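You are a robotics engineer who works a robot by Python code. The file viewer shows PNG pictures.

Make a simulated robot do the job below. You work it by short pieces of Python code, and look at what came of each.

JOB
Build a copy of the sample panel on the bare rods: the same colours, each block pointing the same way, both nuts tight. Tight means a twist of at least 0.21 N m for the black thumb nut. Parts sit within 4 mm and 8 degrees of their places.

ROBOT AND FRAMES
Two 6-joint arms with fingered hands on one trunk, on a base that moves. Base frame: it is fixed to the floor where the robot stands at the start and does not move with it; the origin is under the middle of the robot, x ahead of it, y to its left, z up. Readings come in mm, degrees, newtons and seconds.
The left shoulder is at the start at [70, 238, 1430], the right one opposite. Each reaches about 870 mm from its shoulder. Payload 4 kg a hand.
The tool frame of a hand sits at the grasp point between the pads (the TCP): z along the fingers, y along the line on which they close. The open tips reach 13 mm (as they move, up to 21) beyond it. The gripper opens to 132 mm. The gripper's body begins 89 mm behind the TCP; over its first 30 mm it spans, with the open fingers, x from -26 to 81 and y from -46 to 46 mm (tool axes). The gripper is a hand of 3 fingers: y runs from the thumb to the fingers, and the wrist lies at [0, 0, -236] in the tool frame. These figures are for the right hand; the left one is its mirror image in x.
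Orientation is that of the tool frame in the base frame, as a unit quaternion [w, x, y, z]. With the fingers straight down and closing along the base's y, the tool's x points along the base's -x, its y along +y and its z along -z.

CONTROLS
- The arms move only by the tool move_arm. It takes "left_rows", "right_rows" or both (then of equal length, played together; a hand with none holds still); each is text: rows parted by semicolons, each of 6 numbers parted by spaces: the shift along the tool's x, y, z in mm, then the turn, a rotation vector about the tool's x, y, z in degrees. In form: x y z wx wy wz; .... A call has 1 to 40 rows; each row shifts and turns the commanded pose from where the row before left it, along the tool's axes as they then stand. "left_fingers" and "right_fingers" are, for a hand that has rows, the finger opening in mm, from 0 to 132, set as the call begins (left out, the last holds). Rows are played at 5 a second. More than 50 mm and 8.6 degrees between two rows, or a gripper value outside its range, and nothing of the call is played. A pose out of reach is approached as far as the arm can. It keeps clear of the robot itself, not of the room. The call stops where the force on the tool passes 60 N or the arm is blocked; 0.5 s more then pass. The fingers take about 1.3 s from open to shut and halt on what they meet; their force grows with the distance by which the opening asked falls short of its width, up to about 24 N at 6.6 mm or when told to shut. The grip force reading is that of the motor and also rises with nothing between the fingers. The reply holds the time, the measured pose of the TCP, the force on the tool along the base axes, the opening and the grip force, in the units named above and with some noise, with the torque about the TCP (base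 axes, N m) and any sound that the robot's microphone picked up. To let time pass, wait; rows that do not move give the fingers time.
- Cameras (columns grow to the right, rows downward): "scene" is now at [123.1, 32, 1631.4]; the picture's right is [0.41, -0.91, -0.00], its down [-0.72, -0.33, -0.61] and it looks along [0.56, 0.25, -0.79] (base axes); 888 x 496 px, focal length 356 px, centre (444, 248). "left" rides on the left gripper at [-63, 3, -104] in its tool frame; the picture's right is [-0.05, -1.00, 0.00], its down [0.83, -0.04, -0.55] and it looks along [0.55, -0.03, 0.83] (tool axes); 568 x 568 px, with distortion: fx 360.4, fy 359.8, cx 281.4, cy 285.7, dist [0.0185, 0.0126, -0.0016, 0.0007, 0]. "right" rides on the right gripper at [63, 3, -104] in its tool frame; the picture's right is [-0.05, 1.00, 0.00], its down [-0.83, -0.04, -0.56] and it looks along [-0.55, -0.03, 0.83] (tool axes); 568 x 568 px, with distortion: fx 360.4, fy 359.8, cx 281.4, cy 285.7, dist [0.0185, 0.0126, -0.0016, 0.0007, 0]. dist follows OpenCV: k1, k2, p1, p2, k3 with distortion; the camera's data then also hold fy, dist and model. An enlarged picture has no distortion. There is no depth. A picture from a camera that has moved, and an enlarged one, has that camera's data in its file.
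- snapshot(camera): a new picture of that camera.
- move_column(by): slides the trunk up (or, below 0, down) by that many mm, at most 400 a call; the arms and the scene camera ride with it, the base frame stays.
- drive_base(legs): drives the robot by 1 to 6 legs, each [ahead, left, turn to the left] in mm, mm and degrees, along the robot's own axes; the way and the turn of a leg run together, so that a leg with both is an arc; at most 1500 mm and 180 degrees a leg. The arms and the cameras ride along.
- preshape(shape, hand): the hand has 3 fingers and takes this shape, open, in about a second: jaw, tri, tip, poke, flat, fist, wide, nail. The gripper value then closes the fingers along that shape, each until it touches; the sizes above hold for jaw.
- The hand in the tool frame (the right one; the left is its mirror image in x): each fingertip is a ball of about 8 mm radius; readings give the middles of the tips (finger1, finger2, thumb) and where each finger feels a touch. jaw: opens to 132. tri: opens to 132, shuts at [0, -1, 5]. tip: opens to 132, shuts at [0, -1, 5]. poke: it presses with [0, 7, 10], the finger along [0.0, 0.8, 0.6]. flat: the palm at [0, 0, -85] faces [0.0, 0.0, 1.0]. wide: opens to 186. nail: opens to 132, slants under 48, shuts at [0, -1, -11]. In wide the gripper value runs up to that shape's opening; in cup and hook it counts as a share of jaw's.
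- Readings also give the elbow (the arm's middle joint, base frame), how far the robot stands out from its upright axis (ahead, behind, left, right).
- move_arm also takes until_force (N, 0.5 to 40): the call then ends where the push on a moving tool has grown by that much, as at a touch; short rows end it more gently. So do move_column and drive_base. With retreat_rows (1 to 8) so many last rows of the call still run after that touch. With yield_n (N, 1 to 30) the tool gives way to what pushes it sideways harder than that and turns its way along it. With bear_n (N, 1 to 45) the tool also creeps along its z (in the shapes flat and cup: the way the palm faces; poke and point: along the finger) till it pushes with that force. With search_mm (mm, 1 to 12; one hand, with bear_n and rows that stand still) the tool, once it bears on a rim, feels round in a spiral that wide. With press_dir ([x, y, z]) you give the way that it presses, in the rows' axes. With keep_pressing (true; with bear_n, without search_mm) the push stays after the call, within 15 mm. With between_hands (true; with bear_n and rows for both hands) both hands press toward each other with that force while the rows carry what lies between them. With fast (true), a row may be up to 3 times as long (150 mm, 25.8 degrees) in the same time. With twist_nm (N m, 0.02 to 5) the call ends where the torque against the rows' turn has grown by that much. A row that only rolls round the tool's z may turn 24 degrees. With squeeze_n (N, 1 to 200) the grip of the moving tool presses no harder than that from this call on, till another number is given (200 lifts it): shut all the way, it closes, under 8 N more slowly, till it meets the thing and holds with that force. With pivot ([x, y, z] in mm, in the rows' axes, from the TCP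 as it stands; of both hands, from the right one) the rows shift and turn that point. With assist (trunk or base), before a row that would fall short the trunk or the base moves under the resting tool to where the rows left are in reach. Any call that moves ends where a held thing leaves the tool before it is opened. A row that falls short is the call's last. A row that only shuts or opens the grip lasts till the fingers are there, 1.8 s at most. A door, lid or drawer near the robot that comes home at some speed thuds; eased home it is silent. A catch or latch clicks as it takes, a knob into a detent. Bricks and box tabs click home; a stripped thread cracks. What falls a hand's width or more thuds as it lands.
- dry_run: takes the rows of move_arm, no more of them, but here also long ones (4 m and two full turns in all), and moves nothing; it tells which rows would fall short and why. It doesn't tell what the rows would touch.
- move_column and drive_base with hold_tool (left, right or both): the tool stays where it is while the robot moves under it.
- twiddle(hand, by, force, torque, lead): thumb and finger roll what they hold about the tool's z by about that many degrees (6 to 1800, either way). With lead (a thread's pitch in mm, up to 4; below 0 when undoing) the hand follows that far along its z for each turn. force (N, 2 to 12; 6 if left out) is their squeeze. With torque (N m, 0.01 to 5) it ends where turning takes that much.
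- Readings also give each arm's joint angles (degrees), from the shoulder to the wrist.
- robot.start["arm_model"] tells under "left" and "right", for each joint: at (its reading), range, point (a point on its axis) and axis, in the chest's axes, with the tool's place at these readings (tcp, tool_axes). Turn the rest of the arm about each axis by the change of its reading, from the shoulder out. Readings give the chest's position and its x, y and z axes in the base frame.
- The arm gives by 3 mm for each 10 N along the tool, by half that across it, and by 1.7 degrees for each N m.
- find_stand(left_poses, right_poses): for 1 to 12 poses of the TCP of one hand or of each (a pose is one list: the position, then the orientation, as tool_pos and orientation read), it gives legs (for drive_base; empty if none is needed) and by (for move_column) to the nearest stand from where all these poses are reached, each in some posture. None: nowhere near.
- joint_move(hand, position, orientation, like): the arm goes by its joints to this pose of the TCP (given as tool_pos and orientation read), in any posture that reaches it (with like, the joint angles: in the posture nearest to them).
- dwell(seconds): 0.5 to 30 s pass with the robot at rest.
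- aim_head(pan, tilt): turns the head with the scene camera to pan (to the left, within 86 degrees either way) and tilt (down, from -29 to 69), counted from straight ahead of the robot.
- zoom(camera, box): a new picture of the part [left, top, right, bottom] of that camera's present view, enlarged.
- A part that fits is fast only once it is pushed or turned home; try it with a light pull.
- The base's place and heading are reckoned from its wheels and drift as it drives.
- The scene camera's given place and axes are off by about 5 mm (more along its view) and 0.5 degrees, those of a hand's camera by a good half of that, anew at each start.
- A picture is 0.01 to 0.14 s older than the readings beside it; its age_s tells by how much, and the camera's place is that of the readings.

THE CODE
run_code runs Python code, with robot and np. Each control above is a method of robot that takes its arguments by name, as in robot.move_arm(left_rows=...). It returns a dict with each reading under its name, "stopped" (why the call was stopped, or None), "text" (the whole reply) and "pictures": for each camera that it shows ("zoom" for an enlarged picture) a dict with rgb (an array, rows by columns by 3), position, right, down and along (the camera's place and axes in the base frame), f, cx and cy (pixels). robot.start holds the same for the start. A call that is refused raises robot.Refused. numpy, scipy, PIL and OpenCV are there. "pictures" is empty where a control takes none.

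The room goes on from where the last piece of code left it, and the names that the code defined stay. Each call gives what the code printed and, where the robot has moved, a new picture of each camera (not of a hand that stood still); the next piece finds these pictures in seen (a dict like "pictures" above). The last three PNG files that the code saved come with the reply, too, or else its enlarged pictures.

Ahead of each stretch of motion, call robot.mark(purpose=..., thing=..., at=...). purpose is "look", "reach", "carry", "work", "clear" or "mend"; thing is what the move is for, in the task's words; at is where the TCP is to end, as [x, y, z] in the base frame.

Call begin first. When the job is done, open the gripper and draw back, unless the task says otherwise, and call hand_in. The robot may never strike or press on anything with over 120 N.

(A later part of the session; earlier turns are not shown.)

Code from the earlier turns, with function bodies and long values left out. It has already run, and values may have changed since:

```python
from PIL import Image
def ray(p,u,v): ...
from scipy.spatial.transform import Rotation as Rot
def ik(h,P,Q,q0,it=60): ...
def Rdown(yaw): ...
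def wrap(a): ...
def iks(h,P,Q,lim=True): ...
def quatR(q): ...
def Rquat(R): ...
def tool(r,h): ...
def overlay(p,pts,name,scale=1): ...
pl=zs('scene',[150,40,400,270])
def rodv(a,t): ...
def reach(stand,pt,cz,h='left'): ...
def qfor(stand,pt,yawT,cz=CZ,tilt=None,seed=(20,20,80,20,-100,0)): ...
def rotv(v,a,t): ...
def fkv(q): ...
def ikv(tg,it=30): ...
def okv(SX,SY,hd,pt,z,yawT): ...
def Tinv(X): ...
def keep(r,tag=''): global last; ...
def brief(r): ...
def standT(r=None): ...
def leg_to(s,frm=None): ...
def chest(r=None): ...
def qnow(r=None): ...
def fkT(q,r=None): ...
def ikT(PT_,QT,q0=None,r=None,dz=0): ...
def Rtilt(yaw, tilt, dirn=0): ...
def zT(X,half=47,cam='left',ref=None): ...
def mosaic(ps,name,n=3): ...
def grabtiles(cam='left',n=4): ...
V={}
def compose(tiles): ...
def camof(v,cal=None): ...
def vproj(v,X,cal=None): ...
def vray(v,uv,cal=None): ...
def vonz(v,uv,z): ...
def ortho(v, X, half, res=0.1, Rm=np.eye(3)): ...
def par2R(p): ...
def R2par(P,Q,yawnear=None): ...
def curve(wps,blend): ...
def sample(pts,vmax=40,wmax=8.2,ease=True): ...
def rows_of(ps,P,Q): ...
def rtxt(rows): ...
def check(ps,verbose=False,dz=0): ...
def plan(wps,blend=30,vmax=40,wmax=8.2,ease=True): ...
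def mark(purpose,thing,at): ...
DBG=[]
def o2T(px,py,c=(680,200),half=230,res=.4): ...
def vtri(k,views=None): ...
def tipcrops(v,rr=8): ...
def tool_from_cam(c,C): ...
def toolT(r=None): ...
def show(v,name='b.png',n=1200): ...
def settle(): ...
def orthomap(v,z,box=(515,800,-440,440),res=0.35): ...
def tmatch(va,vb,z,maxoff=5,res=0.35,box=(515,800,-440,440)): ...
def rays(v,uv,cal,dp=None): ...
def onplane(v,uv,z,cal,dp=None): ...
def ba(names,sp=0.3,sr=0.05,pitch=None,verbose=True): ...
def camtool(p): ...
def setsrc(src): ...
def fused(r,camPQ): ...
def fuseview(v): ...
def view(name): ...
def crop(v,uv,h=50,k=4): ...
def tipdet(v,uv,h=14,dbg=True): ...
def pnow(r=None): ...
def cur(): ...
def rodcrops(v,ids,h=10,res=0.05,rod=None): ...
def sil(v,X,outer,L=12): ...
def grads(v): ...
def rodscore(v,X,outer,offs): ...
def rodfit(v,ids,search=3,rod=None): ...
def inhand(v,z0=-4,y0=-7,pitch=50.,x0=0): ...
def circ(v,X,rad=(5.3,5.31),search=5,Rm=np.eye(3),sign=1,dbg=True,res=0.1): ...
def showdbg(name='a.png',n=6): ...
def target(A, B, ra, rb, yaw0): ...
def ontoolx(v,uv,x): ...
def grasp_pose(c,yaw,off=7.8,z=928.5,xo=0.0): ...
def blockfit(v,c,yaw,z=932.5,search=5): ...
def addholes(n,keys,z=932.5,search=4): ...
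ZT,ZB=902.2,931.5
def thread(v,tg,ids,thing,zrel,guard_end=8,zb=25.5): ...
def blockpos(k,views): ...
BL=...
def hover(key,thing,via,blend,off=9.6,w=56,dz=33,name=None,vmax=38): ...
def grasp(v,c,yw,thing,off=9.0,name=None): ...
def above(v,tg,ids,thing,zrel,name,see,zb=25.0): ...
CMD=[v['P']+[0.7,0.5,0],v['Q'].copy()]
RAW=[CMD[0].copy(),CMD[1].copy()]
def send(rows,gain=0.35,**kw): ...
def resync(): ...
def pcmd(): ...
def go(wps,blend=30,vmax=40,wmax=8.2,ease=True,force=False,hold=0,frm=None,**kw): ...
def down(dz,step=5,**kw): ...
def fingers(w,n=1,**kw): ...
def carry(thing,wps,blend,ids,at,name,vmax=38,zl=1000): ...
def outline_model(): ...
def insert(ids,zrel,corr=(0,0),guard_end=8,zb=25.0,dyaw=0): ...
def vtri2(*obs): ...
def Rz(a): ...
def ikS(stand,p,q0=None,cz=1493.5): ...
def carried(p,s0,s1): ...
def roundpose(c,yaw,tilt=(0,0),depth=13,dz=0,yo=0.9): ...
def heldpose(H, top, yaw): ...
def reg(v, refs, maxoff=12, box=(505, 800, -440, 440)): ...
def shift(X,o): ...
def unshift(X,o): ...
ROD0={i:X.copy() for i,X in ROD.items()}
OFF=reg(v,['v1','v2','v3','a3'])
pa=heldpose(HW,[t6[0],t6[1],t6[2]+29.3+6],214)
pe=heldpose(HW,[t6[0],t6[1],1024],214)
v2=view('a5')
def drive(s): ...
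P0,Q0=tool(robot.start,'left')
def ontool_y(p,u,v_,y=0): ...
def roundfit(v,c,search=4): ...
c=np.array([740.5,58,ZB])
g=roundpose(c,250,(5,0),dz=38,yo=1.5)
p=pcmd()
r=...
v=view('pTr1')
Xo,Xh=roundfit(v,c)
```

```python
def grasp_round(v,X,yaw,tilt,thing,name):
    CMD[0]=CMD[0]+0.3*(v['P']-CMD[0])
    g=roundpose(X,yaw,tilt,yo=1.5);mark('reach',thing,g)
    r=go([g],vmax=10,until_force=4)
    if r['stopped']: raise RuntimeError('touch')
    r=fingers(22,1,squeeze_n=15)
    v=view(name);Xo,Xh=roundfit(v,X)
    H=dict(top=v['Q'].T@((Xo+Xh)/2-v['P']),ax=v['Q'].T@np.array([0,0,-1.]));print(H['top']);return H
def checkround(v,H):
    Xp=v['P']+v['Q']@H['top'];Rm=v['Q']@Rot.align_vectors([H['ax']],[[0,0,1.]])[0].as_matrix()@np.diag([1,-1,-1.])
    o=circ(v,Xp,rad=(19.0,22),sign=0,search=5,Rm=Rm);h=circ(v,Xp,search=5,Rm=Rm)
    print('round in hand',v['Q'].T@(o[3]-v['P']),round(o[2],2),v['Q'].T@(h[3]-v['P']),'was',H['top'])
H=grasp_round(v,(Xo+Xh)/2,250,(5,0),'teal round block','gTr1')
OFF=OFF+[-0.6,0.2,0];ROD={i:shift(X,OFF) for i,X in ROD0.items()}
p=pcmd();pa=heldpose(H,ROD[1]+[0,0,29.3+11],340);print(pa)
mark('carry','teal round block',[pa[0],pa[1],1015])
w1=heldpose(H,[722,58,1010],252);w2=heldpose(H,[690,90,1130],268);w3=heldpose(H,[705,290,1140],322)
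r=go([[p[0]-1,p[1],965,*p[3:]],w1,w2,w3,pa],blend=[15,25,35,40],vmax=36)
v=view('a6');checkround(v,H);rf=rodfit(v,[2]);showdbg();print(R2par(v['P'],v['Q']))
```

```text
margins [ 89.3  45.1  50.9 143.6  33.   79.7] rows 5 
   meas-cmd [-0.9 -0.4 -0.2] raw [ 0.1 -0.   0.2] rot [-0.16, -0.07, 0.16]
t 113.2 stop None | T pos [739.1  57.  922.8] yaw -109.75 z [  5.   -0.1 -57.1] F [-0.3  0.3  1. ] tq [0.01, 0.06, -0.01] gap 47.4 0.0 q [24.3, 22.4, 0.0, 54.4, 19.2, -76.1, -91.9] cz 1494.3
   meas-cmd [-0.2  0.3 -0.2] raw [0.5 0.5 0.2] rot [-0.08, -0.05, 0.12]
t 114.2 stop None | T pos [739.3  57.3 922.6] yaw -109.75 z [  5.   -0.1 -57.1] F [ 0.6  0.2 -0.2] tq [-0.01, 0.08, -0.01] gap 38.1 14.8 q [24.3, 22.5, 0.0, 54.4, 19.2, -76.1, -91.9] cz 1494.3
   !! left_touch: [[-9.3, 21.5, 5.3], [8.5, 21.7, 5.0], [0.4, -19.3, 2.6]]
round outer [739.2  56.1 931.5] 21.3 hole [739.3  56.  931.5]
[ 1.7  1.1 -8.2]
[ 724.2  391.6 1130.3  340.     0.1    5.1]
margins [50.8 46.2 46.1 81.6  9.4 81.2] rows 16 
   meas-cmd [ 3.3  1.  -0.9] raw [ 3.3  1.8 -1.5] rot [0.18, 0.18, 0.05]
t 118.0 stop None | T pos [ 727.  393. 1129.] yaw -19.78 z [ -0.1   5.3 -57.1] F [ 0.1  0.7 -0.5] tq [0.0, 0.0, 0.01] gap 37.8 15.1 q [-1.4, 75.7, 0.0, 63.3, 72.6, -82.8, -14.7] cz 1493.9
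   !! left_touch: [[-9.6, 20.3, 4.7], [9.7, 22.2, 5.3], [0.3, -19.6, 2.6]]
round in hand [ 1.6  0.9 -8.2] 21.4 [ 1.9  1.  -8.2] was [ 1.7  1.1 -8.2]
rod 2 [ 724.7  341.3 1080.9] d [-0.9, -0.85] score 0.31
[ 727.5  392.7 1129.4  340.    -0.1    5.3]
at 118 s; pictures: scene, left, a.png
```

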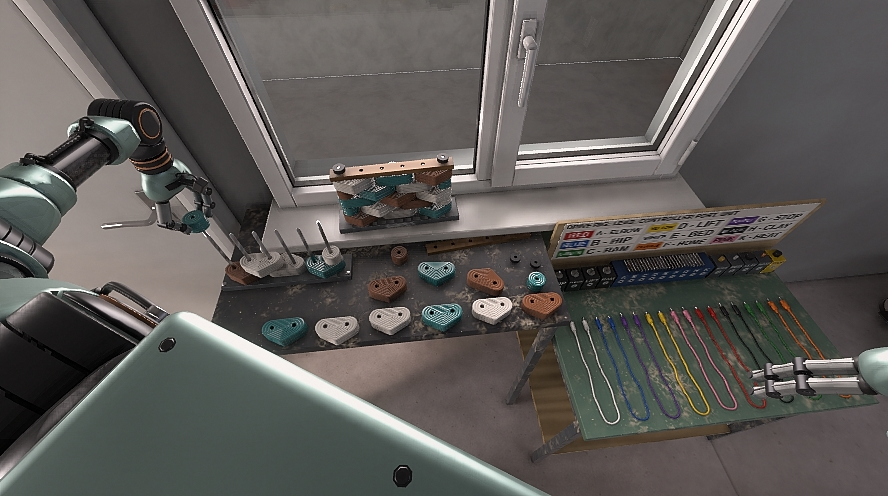

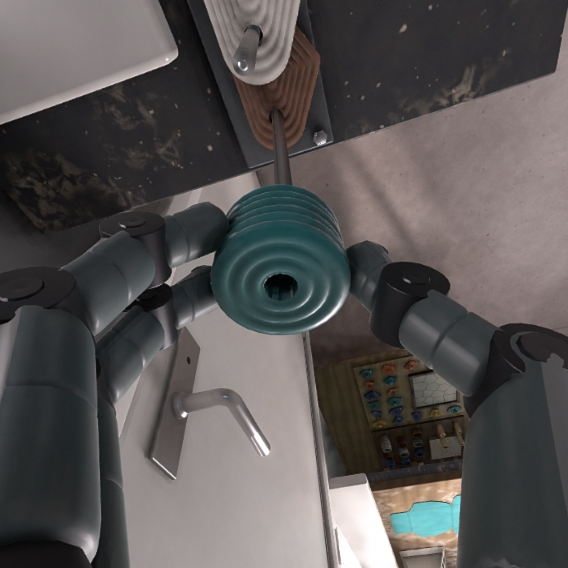

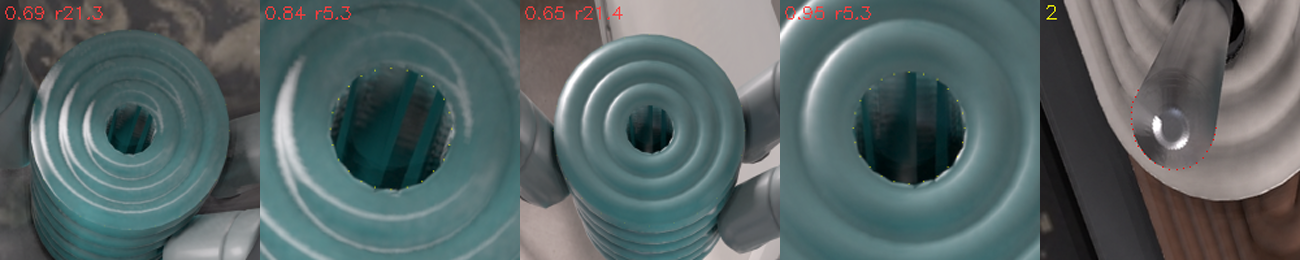

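```python
def nudge(d,**kw):
    return send([np.r_[CMD[1].T@np.array(d,float),0,0,0]],gain=kw.pop('gain',0.0),**kw)
CMD[0]=v['P']+[-1.4,-0.9,0]
r=nudge([-2.6,-0.9,-6])
v2=view('a6b');rf=rodfit(v2,[2]);DBG.clear()
err=(v2['P']+v2['Q']@H['top']+v2['Q']@H['ax']*29.3)-(ROD[1]+rf[2]-ROD[2]);print('bottom of hole minus rod tip',err)
if np.linalg.norm(err[:2])<1.4:
    r=down(15,step=4,until_force=4)
    if not r['stopped']:
        r=down(CMD[0][2]-1015-8,step=19);r=down(8,step=4,until_force=3)
        if not r['stopped']:
            mark('clear','teal round block',[724,391,1120]);r=fingers(48,2)
```

```text
meas-cmd [1.3 0.2 0.7] raw [ 3.2  1.1 -0.8] rot [0.08, 0.12, -0.06]
t 118.9 stop None | T pos [ 724.8  390.6 1124.4] yaw -20.03 z [ -0.1   5.1 -57.1] F [ 0.3  0.3 -0.1] tq [-0.03, -0.03, 0.02] gap 37.8 15.5 q [-2.5, 75.6, 0.0, 63.7, 72.8, -81.9, -14.3] cz 1493.9
   !! left_touch: [[-8.6, 21.3, 4.6], [10.2, 22.5, 5.2], [0.0, -21.0, 3.4]]
rod 2 [ 724.   340.8 1080.9] d [-1.55, -1.35] score 0.22
bottom of hole minus rod tip [2.1 0.9 4.8]
at 119 s; pictures: scene, left, 735_zoom.png, 736_zoom.png, 737_zoom.png
```

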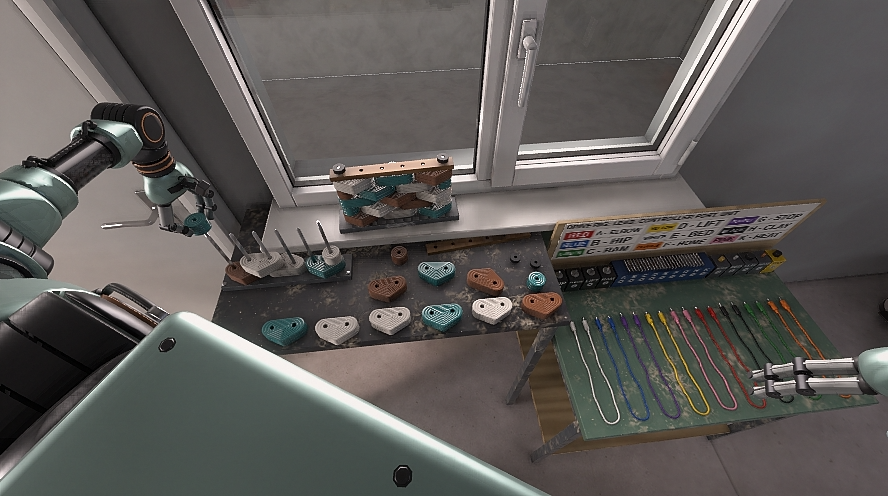

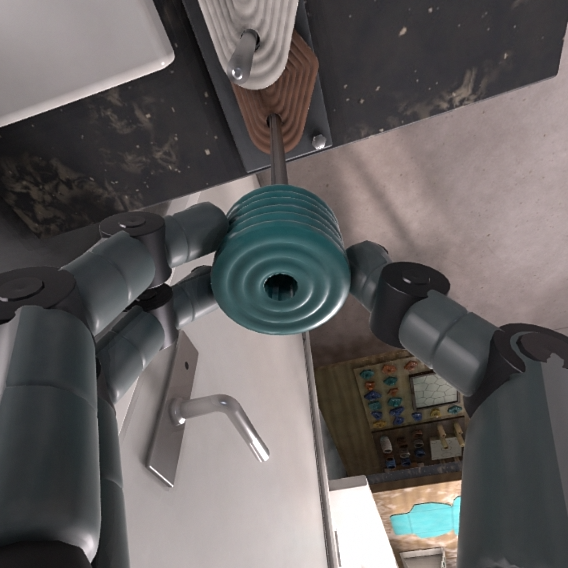

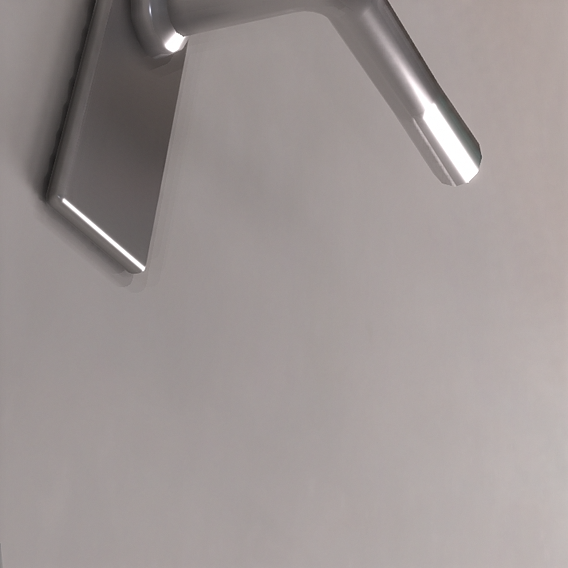

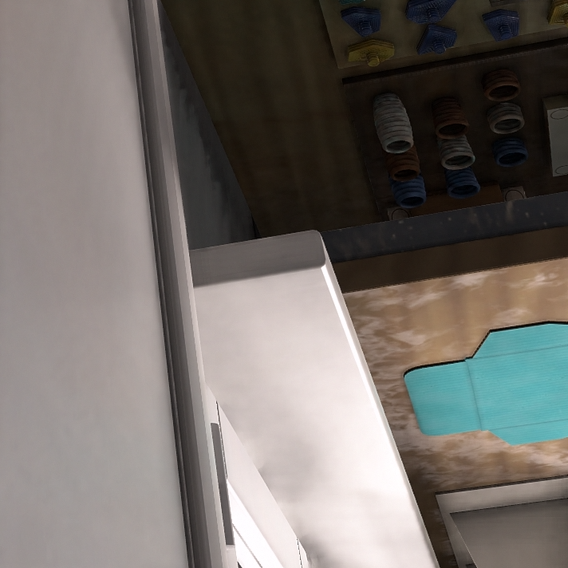

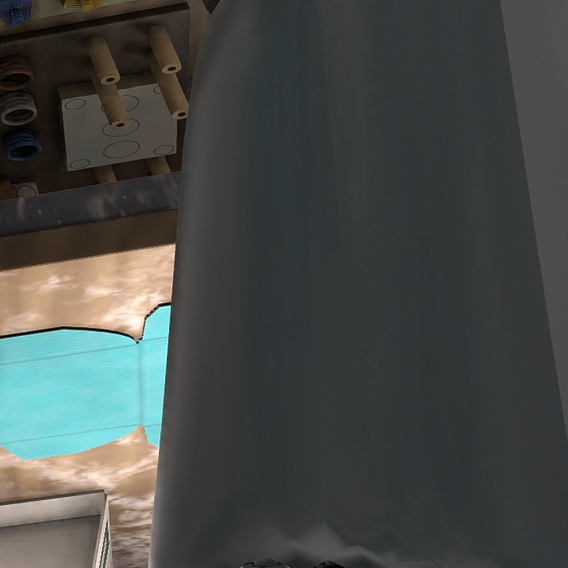

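```python
def enter(corr,dz,step=4):
    Q=CMD[1];n=int(np.ceil((dz-1)/step))
    return send([np.r_[Q.T@np.array([corr[0],corr[1],-1.]),0,0,0]]+[np.r_[Q.T@np.array([0,0,-(dz-1)/n]),0,0,0]]*n,gain=0.1,until_force=4)
def slide(zrel,thing,w):
    if CMD[0][2]-zrel>16:
        r=down(CMD[0][2]-zrel-8,step=19)
        if r['stopped']: return r
    r=down(CMD[0][2]-zrel,step=4,until_force=3)
    if r['stopped']: return r
    mark('clear',thing,[CMD[0][0],CMD[0][1],1120]);return fingers(w,2)
r=enter((-1.7,-0.7),15)
if not r['stopped']: r=slide(1015,'teal round block',48)
```

```text
meas-cmd [-0.3  1.4 -0.3] raw [ 1.6  2.3 -1.7] rot [0.14, 0.06, -0.11]
t 120.4 stop None | T pos [ 721.9  391.8 1107.4] yaw -20.03 z [ -0.    5.2 -57.1] F [ 1.5 -0.5  0.3] tq [0.02, -0.02, 0.03] gap 37.4 15.4 q [-3.8, 74.5, 0.0, 63.7, 72.4, -80.2, -14.2] cz 1493.9
   !! left_touch: [[-9.4, 21.4, 4.8], [9.9, 21.5, 4.9], [0.0, -19.6, 3.1]]
   meas-cmd [ 0.7 -0.7  1.4] raw [ 2.6  0.2 -0.1] rot [0.06, 0.13, -0.07]
t 121.9 stop None | T pos [ 722.5  389.9 1024.7] yaw -20.03 z [ -0.1   5.1 -57.1] F [ 1.1  0.4 -0.9] tq [0.01, 0.01, 0.03] gap 37.4 14.8 q [7.9, 59.9, 0.0, 51.2, 55.8, -78.0, -21.9] cz 1494.3
   !! left_touch: [[-9.8, 21.1, 5.4], [10.1, 21.0, 5.2], [0.6, -20.6, 3.2]]
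t 123.3 stop stopped in row 3 (left hand): the force on the tool changed by as much as was asked; the commanded pose now lies on the row's line, as far along as the tool got | T pos [ 721.7  390.6 1017.1] yaw -20.03 z [ -0.1   5.1 -57.1] F [ 2.4  0.2 -0.9] tq [-0.01, 0.03, -0.01] gap 37.3 14.9 q [8.6, 59.1, 0.0, 50.0, 54.8, -77.4, -22.6] cz 1494.3
   !! left_touch: [[-9.0, 21.2, 5.2], [9.9, 21.3, 5.0], [-0.1, -20.6, 4.0]]
at 123 s; pictures: scene, left
```

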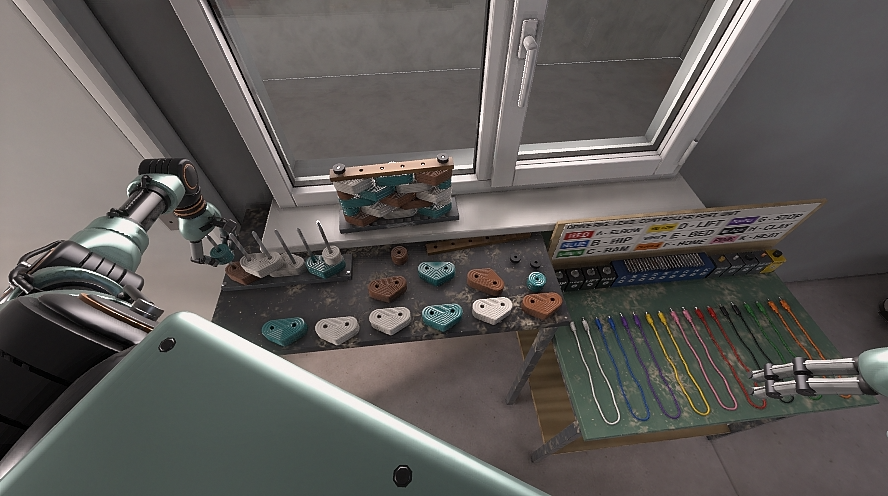

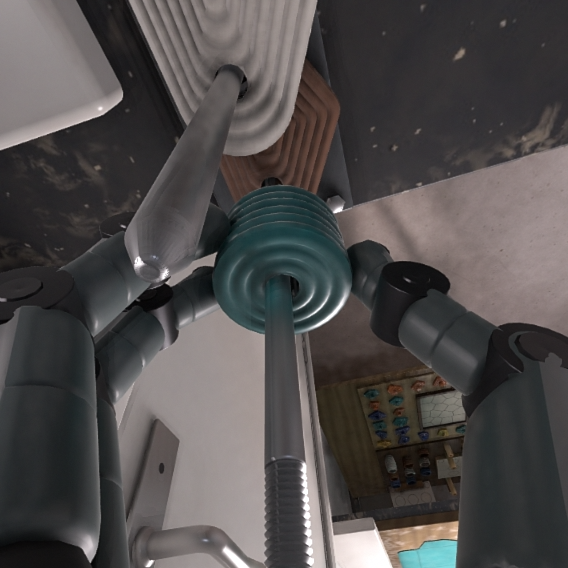

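```python
mark('clear','teal round block',[722,391,1120]);r=fingers(48,2)
CMD[0]=CMD[0]+[0.5,0,0]
guess={'T3':(680,-116,173.4),'B3':(631,-236,328.4),'T4':(553,-118,178.7),'W4':(556,-239,180.4),'B4':(556,-362,180)}
for k,(a,b,yw) in guess.items():
    res=[blockfit(V[n],[a,b],yw,ZB,7) for n in (['v1','v2'] if k!='T4' else ['v1','v2'])]
    BL[k]=(np.mean([x[0] for x in res],0),np.mean([x[1] for x in res]))
showdbg(n=8)
```

```text
meas-cmd [-1.3 -0.9 -0.2] raw [-1.3 -0.9 -0.2] rot [0.03, -0.01, 0.0]
t 124.7 stop None | T pos [ 720.8  390.1 1016.9] yaw -20.03 z [ -0.1   5.1 -57.1] F [ 0.5 -0.1 -0.1] tq [0.02, -0.04, -0.04] gap 48.3 0.1 q [8.2, 59.2, 0.0, 50.3, 55.1, -77.4, -22.4] cz 1493.1
block [ 681.  -119.9  931.5] pitch 50.12 yaw 173.76
block [ 679.9 -119.5  931.5] pitch 49.74 yaw 174.06
block [ 632.3 -241.3  931.5] pitch 49.65 yaw 329.30
block [ 631.3 -241.2  931.5] pitch 49.74 yaw 329.56
block [ 553.1 -121.4  931.5] pitch 49.54 yaw 180.37
block [ 552.4 -121.1  931.5] pitch 49.44 yaw 180.19
block [ 557.6 -244.7  931.5] pitch 49.75 yaw 180.11
block [ 556.8 -244.8  931.5] pitch 50.05 yaw 180.06
block [ 557.9 -369.   931.5] pitch 49.60 yaw 180.17
block [ 557.  -369.2  931.5] pitch 49.90 yaw 180.06
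at 125 s; pictures: scene, left
```

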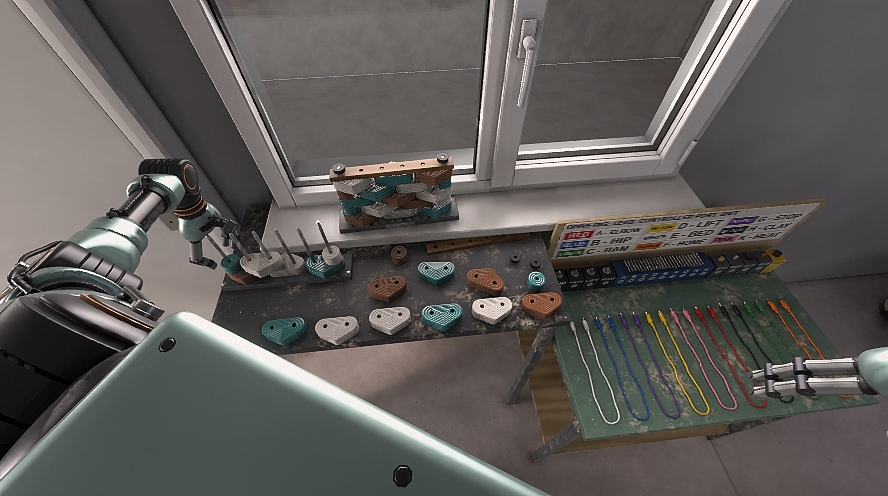

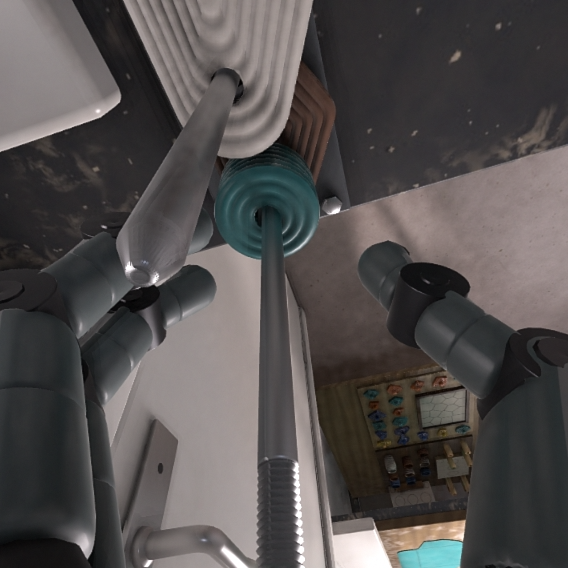

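```python
def hover(key,thing,via,blend,off=8.3,w=60,dz=33,vmax=42,turn=0):
    c,yw=BL[key];c=shift(c,OFF);yw=yw+OFF[2]+turn;g=grasp_pose(c,yw,off,ZB+dz)
    mark('reach',thing,g)
    r=go(via+[g],blend=blend,vmax=vmax,left_fingers=w)
    v=view('p'+key);c2,yw2,pt=blockfit(v,c,yw,ZB,6);print('shift',c2-c,R2par(v['P'],v['Q']))
    return v,c2,yw2
def grasp(v,c,yw,thing,off=8.3,name=None,depth=7):
    CMD[0]=CMD[0]+0.3*(v['P']-CMD[0])
    g=grasp_pose(c,yw,off,ZB-depth,0.2);mark('reach',thing,g)
    r=go([g],vmax=10,until_force=4)
    if r['stopped']: raise RuntimeError('touch on the way down')
    r=fingers(35,1,squeeze_n=17)
    vg=view(name or 'g');A,B=inhand(vg,z0=-depth-.3);return A,B
p=pcmd()
v,c,yw=hover('B3','brown block',[[p[0],p[1],1126,*p[3:]],[705,250,1126,338,0,2],[668,60,1110,335,3,-2],[640,-200,1000,330,0,0]],[14,60,60,25]);showdbg()
```

```text
margins [ 60.   12.8  37.2  88.5   4.3 151.1] rows 20 
   meas-cmd [-0.7  1.8  1.1] raw [-0.3  1.8  1.1] rot [-0.03, -0.07, 0.14]
t 130.1 stop None | T pos [ 638.7 -245.3  965.6] yaw -30.57 z [  0.   -0.1 -57.3] F [-0.3  0.9 -0.1] tq [-0.04, 0.02, 0.01] gap 59.7 0.0 q [39.8, -10.0, 0.0, 42.9, -7.6, -83.0, 7.4] cz 1493.9
block [ 631.9 -243.2  931.5] pitch 49.88 yaw 329.37
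shift [ 0.3 -0.4  0. ] [ 638.1 -245.2  965.6  329.4    0.1   -0. ]
at 130 s; pictures: scene, left, a.png
```

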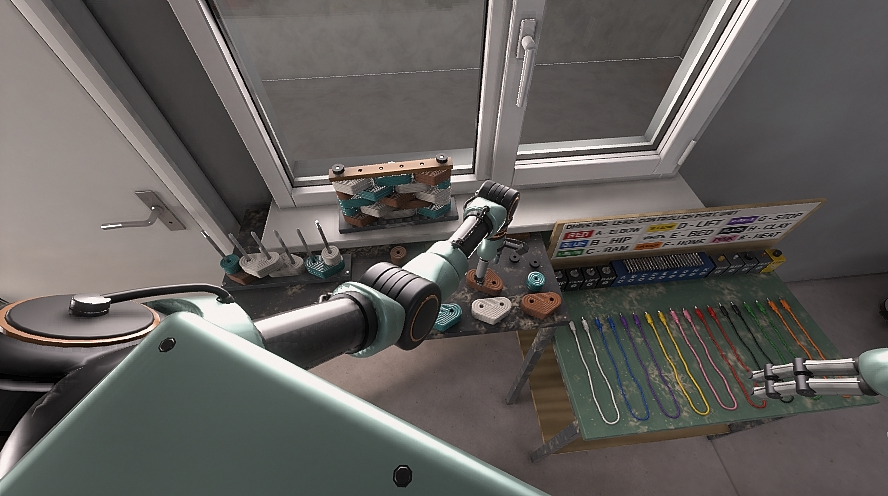

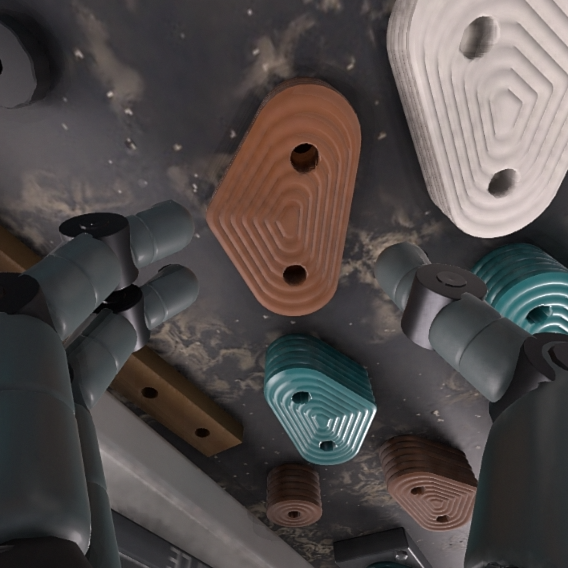

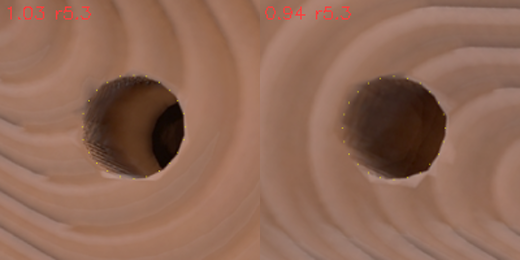

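```python
def carry(thing,wps,blend,ids,at,name,vmax=36,zl=985,z0=-7.3):
    p=pcmd();mark('carry',thing,at)
    r=go([[p[0],p[1],zl,p[3],0,0]]+wps,blend=blend,vmax=vmax)
    v=view(name);A2,B2=inhand(v,z0=z0);rf=rodfit(v,ids);print(R2par(v['P'],v['Q']))
    d=np.mean([rf[i]-ROD[i] for i in ids],0) if ids else np.zeros(3)
    return v,A2,B2,d
A,B=grasp(v,c,yw,'brown block',name='gB3')
v,A2,B2,d=carry('brown block',[[645,40,1090,352,3,-1],[655,150,1113,360,2,0],[677,198,1114,360,0,0]],[35,60,25],[5,6],[732,217,1012],'h7',zl=1000)
showdbg();print(target(A,B,ROD[4]+d,ROD[5]+d,360),target(A2,B2,ROD[4]+d,ROD[5]+d,360))
```

```text
margins [107.3  13.1  11.9 156.5  34.2 162.2] rows 6 
   meas-cmd [ 1.6 -1.5 -1. ] raw [ 1.6 -0.6 -0.4] rot [-0.07, -0.02, 0.11]
t 132.4 stop None | T pos [ 639.4 -249.3  923.3] yaw -30.41 z [ -0.1  -0.1 -57.3] F [ 0.6 -0.3  0. ] tq [-0.01, -0.02, -0.01] gap 59.4 0.1 q [52.3, -9.2, 0.0, 11.6, -6.1, -64.2, 10.0] cz 1493.9
   meas-cmd [ 1.1 -1.2 -1.8] raw [ 1.7 -0.8 -1.5] rot [-0.04, -0.04, -0.0]
t 133.6 stop None | T pos [ 639.7 -249.9  920.8] yaw -30.57 z [  0.    0.  -57.3] F [-0.2  0.1  0.4] tq [-0.01, -0.03, -0.01] gap 48.9 16.7 q [52.2, -9.2, 0.0, 11.7, -6.1, -64.2, 10.0] cz 1493.8
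   !! left_touch: [[-8.7, 26.6, 5.1], [9.1, 28.2, 5.3], [-0.5, -26.6, 3.9]]
holes in hand [-24.5  -7.4  -8.9] [25.5 -7.3 -8.9]
margins [ 63.3  12.8  28.7  97.2   4.2 131.2] rows 16 
   meas-cmd [-1.1  2.2 -1.2] raw [-1.2  2.6 -1.4] rot [0.05, 0.03, -0.35]
t 138.1 stop None | T pos [ 675.1  199.1 1111.7] yaw -0.32 z [ -0.1  -0.1 -57.3] F [-0.7 -0.6 -1.7] tq [0.01, 0.0, 0.02] gap 48.5 16.7 q [-3.9, 68.2, 0.0, 94.9, 67.9, -87.9, 34.9] cz 1494.0
   !! left_touch: [[-9.1, 27.0, 5.4], [8.9, 28.0, 5.0], [0.5, -27.5, 3.9]]
holes in hand [-24.   -7.5  -8. ] [26.  -7.4 -8. ]
rod 5 [ 724.   191.7 1080.9] d [-1.1, -0.45] score 0.48
rod 6 [ 723.5  141.6 1098.3] d [-1.5, -0.55] score 0.32
[ 675.9  200.2 1112.8  359.7   -0.     0. ]
(np.float64(731.2776304982646), np.float64(216.1290976986061), np.float64(359.8817788825496)) (np.float64(731.321121915525), np.float64(215.63361783784944), np.float64(359.93917816260836))
at 138 s; pictures: scene, left, a.png
```

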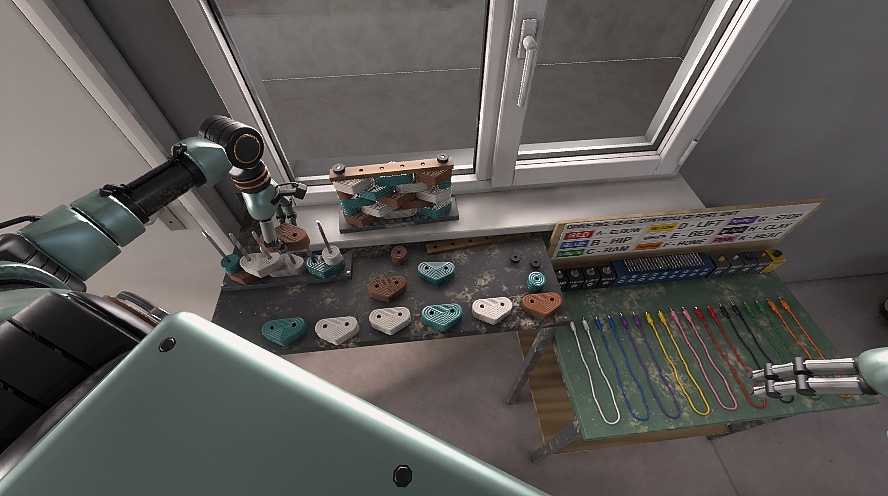

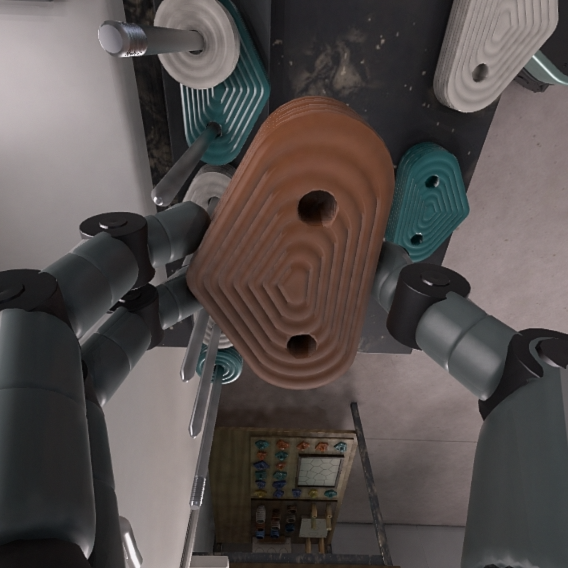

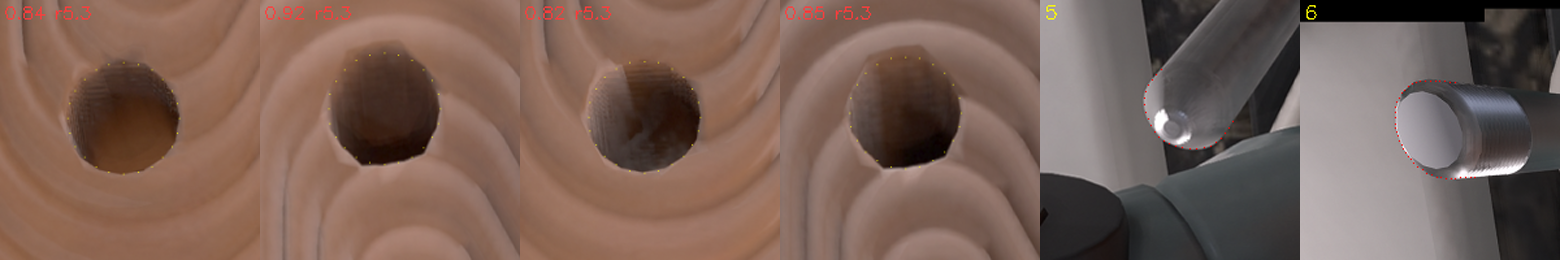

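```python
def place(tg,ids,zb,zrel,thing,see=(),w=60,name='a',extra=(0,0)):
    top=max(ROD[i][2] for i in ids);low=min(ROD[i][2] for i in ids)
    mark('carry',thing,[tg[0],tg[1],zrel])
    z=max(CMD[0][2],top+zb+8)
    r=go([[tg[0],tg[1],z,tg[2],0,0],[tg[0],tg[1],top+zb+4.5,tg[2],0,0]],blend=4,vmax=26)
    v2=view(name);e=v2['P'][:2]-np.array(tg[:2])
    if see:
        rf=rodfit(v2,list(see));dd=np.mean([rf[i]-ROD[i] for i in see],0);e=e-(dd[:2]-np.array(extra))
    print('offset above the rods',e)
    corr=-0.7*e if np.linalg.norm(e)>0.8 else np.zeros(2)
    if np.linalg.norm(e)>4: raise RuntimeError('far off')
    r=enter(corr,CMD[0][2]-(low+zb-10))
    if r['stopped']: return r
    return slide(zrel,thing,w)
OFF=OFF+[-0.7,-0.4,0];ROD={i:shift(X,OFF) for i,X in ROD0.items()}
r=place((731.3,215.9,359.9),[4,5],21.3,1009,'brown block',see=[2],extra=(-0.5,-0.1),name='a7');showdbg()
```

```text
margins [ 67.   78.2  52.5 100.   17.9 140.1] rows 4 
   meas-cmd [-1.   0.8 -1.3] raw [-1.5  2.  -2. ] rot [-0.06, 0.02, -0.24]
t 139.3 stop None | T pos [ 730.5  216.5 1105.1] yaw -0.32 z [ -0.1  -0.1 -57.3] F [ 1.4  0.3 -1.8] tq [-0.02, -0.01, 0.01] gap 48.5 16.8 q [12.8, 56.1, 0.0, 78.5, 54.5, -96.1, 20.7] cz 1494.0
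   !! left_touch: [[-9.6, 27.1, 5.7], [8.8, 27.3, 4.8], [-0.2, -26.1, 3.4]]
rod 2 [ 724.9  340.8 1080.9] d [0.0, -0.95] score 0.43
offset above the rods [-1.5  1.6]
   meas-cmd [ 0.  -0.6  1. ] raw [-0.8  0.8 -0.1] rot [0.02, -0.0, -0.15]
t 140.7 stop None | T pos [ 731.5  213.5 1093.3] yaw -0.32 z [ -0.1  -0.1 -57.3] F [-0.5 -0.5 -2. ] tq [-0.01, -0.01, -0.01] gap 48.5 16.8 q [13.4, 54.2, 0.0, 77.0, 52.4, -95.5, 19.7] cz 1494.0
   !! left_touch: [[-9.4, 26.5, 5.6], [8.8, 28.5, 5.1], [0.8, -27.9, 4.1]]
   meas-cmd [0.3 0.1 1.4] raw [-0.5  1.4  0.4] rot [0.01, 0.01, -0.12]
t 142.1 stop None | T pos [ 732.3  214.3 1017.6] yaw -0.32 z [ -0.1  -0.1 -57.3] F [ 1.2  0.1 -2.8] tq [0.01, -0.02, 0.03] gap 48.5 17.0 q [14.2, 46.5, 0.0, 67.1, 44.7, -88.0, 13.9] cz 1494.0
   !! left_touch: [[-8.3, 26.7, 5.2], [8.8, 28.0, 5.0], [0.0, -27.8, 4.2]]
   meas-cmd [ 0.8 -0.2  0.6] raw [-0.   1.1 -0.3] rot [0.04, -0.02, -0.09]
t 143.0 stop None | T pos [ 732.5  214.9 1009.2] yaw -0.32 z [ -0.1  -0.1 -57.3] F [-1.2 -0.  -1.7] tq [-0.03, 0.01, 0.02] gap 48.4 17.2 q [14.5, 45.7, 0.0, 65.7, 43.9, -87.0, 13.2] cz 1494.0
   !! left_touch: [[-9.4, 26.3, 5.5], [8.8, 27.3, 4.9], [0.7, -27.7, 3.3]]
   meas-cmd [ 0.5 -0.1  0.4] raw [-0.2  1.2 -0.4] rot [0.04, -0.02, -0.07]
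t 144.4 stop None | T pos [ 732.4  214.9 1009.1] yaw -0.32 z [ -0.1  -0.1 -57.3] F [ 0.8 -0.3 -0.2] tq [0.01, 0.02, -0.02] gap 59.6 0.1 q [14.5, 45.7, 0.0, 65.6, 43.9, -87.0, 13.2] cz 1494.0
at 144 s; pictures: scene, left, a.png
```

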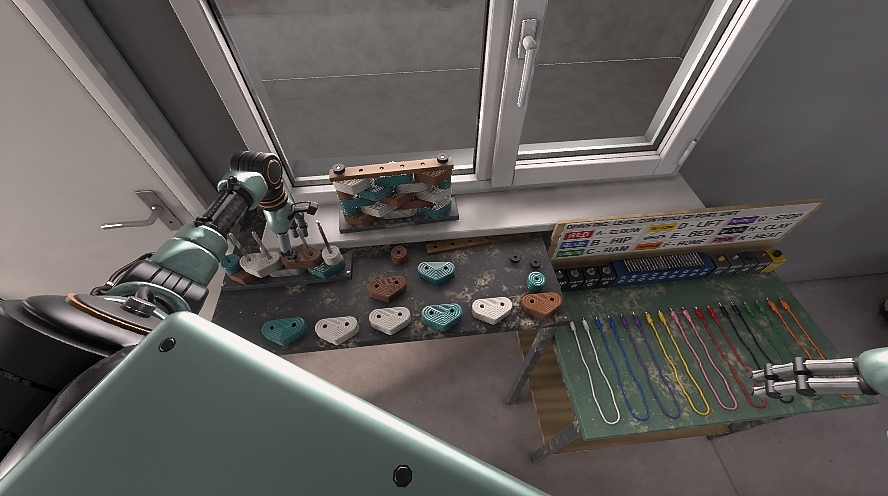

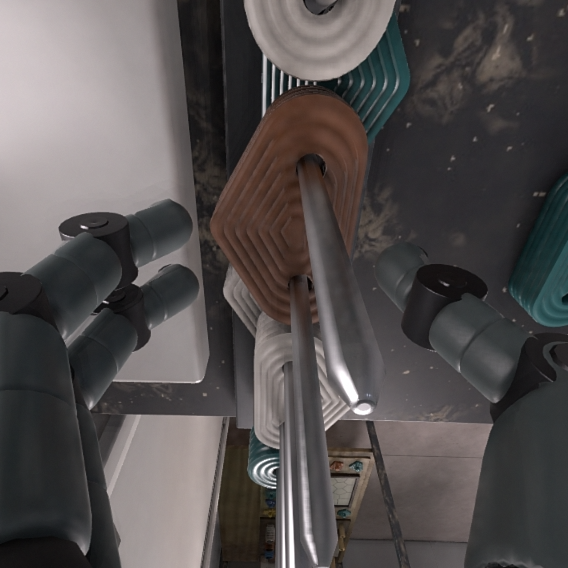

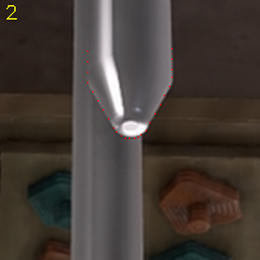

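```python
p=pcmd()
v,c,yw=hover('B2','brown block',[[p[0],p[1],1112,360,0,0],[655,190,1108,335,2,0],[632,30,1015,215,0,0]],[14,30,25]);showdbg()
```

```text
margins [58.3 40.4 42.3 97.  12.3 26.9] rows 25 
   meas-cmd [-0.6 -1.3 -1.2] raw [-1.8  0.2 -1.9] rot [0.02, 0.31, 0.39]
t 150.4 stop None | T pos [636.9   6.3 962.1] yaw -173.55 z [ -0.3   0.  -57.3] F [ 0.4 -0.   1. ] tq [-0.01, 0.05, 0.0] gap 59.3 0.2 q [11.0, 17.4, 0.0, 84.1, 17.2, -95.5, -144.7] cz 1493.9
block [645.4   7.3 931.5] pitch 50.05 yaw 186.00
shift [ 0.9 -0.5  0. ] [635.7   5.6 963.3 186.4  -0.3   0. ]
at 150 s; pictures: scene, left, a.png
```

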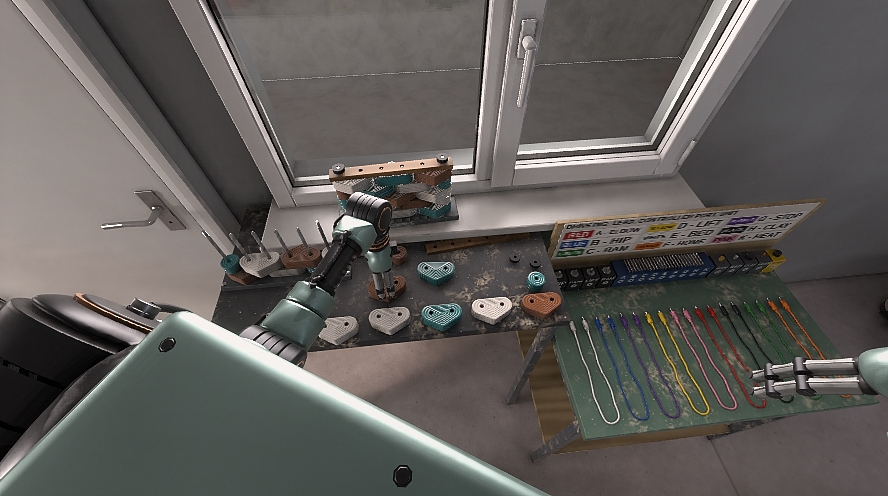

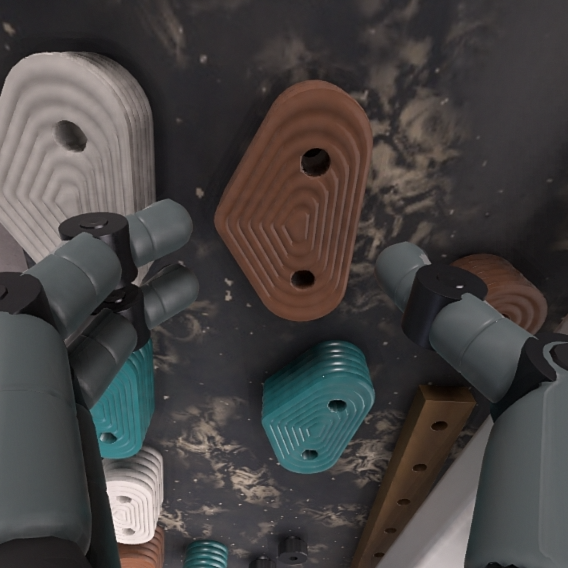

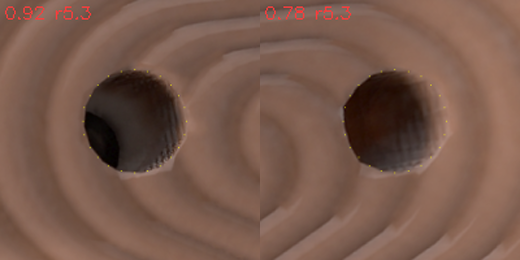

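```python
A,B=grasp(v,c,yw,'brown block',name='gB2')
v,A2,B2,d=carry('brown block',[[648,105,1100,182,2,0],[672,188,1114,180,0,0]],[45,35],[4,5],[717,267,999],'h8',zl=1005)
showdbg();tg=target((A+A2)/2,(B+B2)/2,ROD[3]+d,ROD[4]+d,180);print(tg)
print(ikT([tg[0],tg[1],999],Rdown(tg[2])))
```

```text
margins [ 77.1  38.8  61.  147.   20.6  24.9] rows 5 
   meas-cmd [ 1.  -0.3  2.9] raw [-0.7  0.5  1.6] rot [0.07, -0.06, -0.08]
t 152.5 stop None | T pos [639.    6.4 927.4] yaw -174.12 z [  0.    0.2 -57.3] F [-0.  -0.4 -1.1] tq [-0.01, -0.01, 0.0] gap 59.3 0.0 q [11.4, 16.0, 0.0, 77.3, 15.6, -89.0, -146.9] cz 1493.9
   meas-cmd [ 1.  -0.2  1.9] raw [-0.3  0.5  1.6] rot [0.03, -0.04, -0.05]
t 153.6 stop None | T pos [639.1   6.5 927.3] yaw -174.12 z [  0.    0.2 -57.3] F [0.2 0.  0.1] tq [0.03, -0.01, 0.0] gap 48.7 17.0 q [11.5, 16.0, 0.0, 77.3, 15.6, -89.0, -146.9] cz 1493.9
   !! left_touch: [[-8.4, 27.4, 5.6], [8.7, 28.0, 5.3], [0.0, -26.4, 4.0]]
holes in hand [-25.7  -7.   -5.2] [24.3 -6.8 -5.2]
margins [64.  39.6 41.2 98.5 10.2 25.8] rows 10 
   meas-cmd [-0.4 -1.3  1.3] raw [-1.3 -0.7  1.2] rot [-0.21, -0.01, -0.12]
t 156.6 stop None | T pos [ 672.6  186.5 1113.6] yaw 179.93 z [ -0.   -0.2 -57.3] F [ 1.   0.1 -1.7] tq [-0.04, 0.02, 0.03] gap 48.2 17.0 q [-2.7, 66.5, 0.0, 96.7, 66.4, -89.7, -143.3] cz 1493.9
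   !! left_touch: [[-9.9, 28.1, 4.8], [8.9, 27.2, 5.7], [-0.1, -27.4, 3.5]]
holes in hand [-25.7  -7.1  -4.6] [24.3 -7.4 -4.6]
rod 4 [ 725.1  241.  1080.9] d [0.5, -0.7] score 0.18
rod 5 [ 725.2  190.8 1080.9] d [0.8, -0.95] score 0.25
[ 671.6  186.7 1115.3  179.9    0.    -0.2]
(np.float64(718.2516009698243), np.float64(265.1673290918875), np.float64(179.76600850814862))
(array([   9.1,   50.8,   63.3,   50.6,  -81.9, -170.2]), np.float64(0.0003457118347162439))
at 157 s; pictures: scene, left, a.png
```

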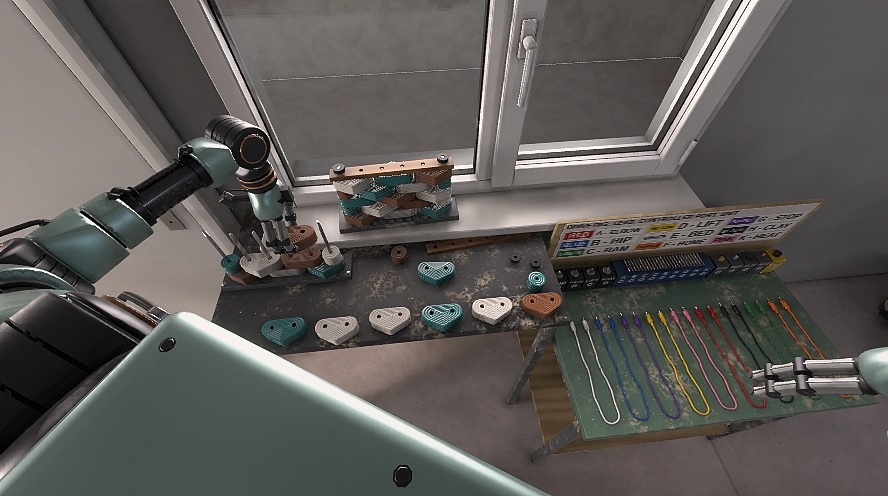

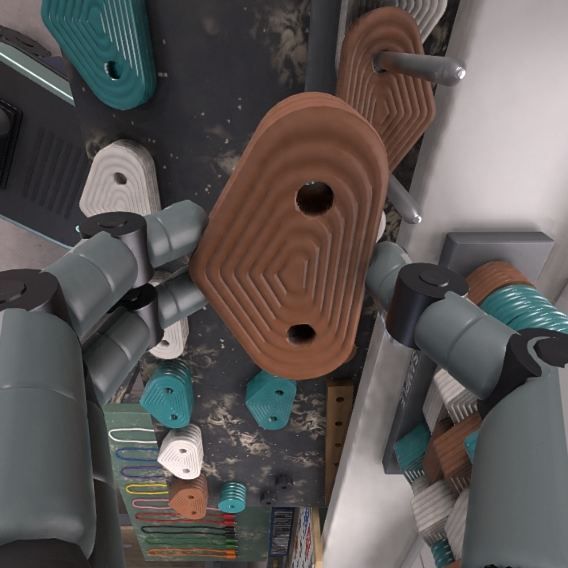

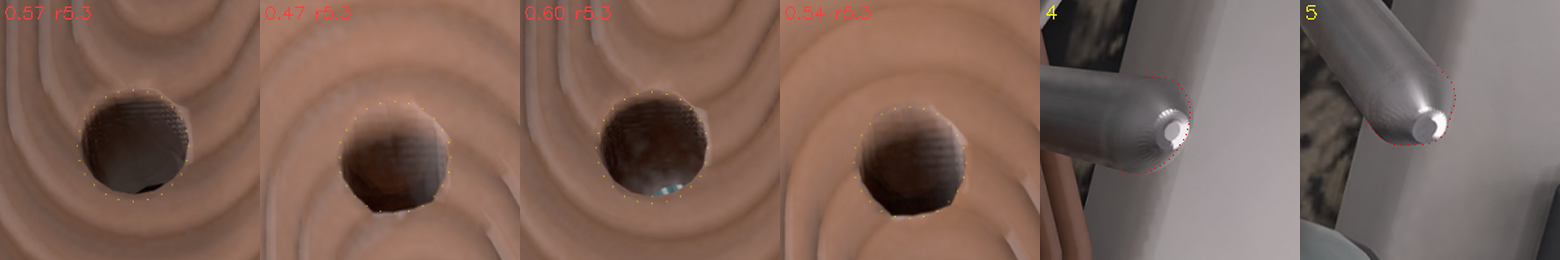

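```python
def inhand(v,z0=-6,y0=-7,pitch=50.,x0=0,quiet=False):
    Rm=v['Q']@np.diag([1,-1,-1.]);c,C=camof(v);ct=v['Q'].T@(c-v['P'])
    for it in range(3):
        uv=[circ(v,v['P']+v['Q']@np.array([x+x0,y0,z0]),Rm=Rm,search=6 if it==0 else 2,dbg=it==2)[0] for x in (-25,25)]
        a,b=[(lambda d:d/d[2])(v['Q'].T@vray(v,u)[1]) for u in uv];h=pitch/np.linalg.norm(a-b)
        A,B=ct+h*a,ct+h*b;x0,y0,z0=(A+B)/2
    print('holes in hand',A,B);return A,B
A2,B2=inhand(v);d=d*0.7
tg=target(A2,B2,ROD[3]+d,ROD[4]+d,180);print(tg)
r=place((tg[0],tg[1],180.0),[3,4],29.3+A2[2],976.6+29.3+A2[2]+1.5,'brown block',see=[6],name='a8');showdbg()
```

```text
holes in hand [-25.5  -7.   -4.3] [24.5 -7.2 -4.3]
(np.float64(718.0115507592112), np.float64(265.68976725838013), np.float64(179.65360938669917))
margins [64.4 79.7 50.2 96.7 25.2 11.7] rows 5 
   meas-cmd [-1.6  0.  -0.3] raw [-2.4  0.1 -0.2] rot [0.03, 0.15, -0.04]
t 158.2 stop None | T pos [ 717.2  265.6 1109.9] yaw 179.93 z [ -0.1   0.1 -57.3] F [-0.4 -0.2 -2. ] tq [-0.01, 0.01, -0.02] gap 48.2 16.8 q [2.4, 67.0, 0.0, 78.9, 67.0, -88.1, -159.6] cz 1493.9
   !! left_touch: [[-8.4, 28.6, 5.3], [8.9, 28.7, 4.6], [-0.2, -26.5, 4.5]]
rod 6 [ 724.3  145.  1098.3] d [0.0, 3.25] score 0.34
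offset above the rods [-1.6 -3.2]
   meas-cmd [-1.1 -0.3  1. ] raw [-2.5 -0.3  1. ] rot [-0.1, 0.08, -0.01]
t 159.6 stop None | T pos [ 718.3  268.1 1096.7] yaw 179.93 z [ -0.1  -0.1 -57.3] F [-0.2  0.1 -1.2] tq [-0.06, 0.0, 0.02] gap 48.2 17.4 q [3.2, 64.8, 0.0, 77.0, 64.7, -87.6, -161.1] cz 1493.9
   !! left_touch: [[-9.6, 28.3, 4.9], [9.4, 28.4, 4.8], [-1.0, -27.3, 3.8]]
   meas-cmd [ 0.6 -0.4  1. ] raw [-1.1 -0.5  1.1] rot [0.07, 0.09, -0.05]
t 161.4 stop None | T pos [ 720.   267.8 1011.6] yaw 179.93 z [ -0.2   0.  -57.3] F [-0.7 -0.5 -1.6] tq [0.03, -0.01, 0.0] gap 48.0 17.5 q [8.1, 52.6, 0.0, 65.5, 52.3, -83.1, -168.8] cz 1493.9
   !! left_touch: [[-9.2, 27.9, 5.7], [8.8, 28.1, 5.1], [0.9, -26.4, 4.1]]
t 162.7 stop stopped in row 3 (left hand): the force on the tool changed by as much as was asked; the commanded pose now lies on the row's line, as far along as the tool got | T pos [ 719.3  267.4 1004.6] yaw 179.93 z [ -0.2   0.  -57.3] F [-0.5  1.3 -1.6] tq [-0.06, 0.06, -0.04] gap 48.1 17.0 q [8.6, 51.9, 0.0, 64.2, 51.7, -82.6, -169.6] cz 1493.9
   !! left_touch: [[-9.5, 27.8, 5.1], [9.2, 27.9, 5.2], [-0.1, -25.5, 3.9]]
at 163 s; pictures: scene, left, a.png
```

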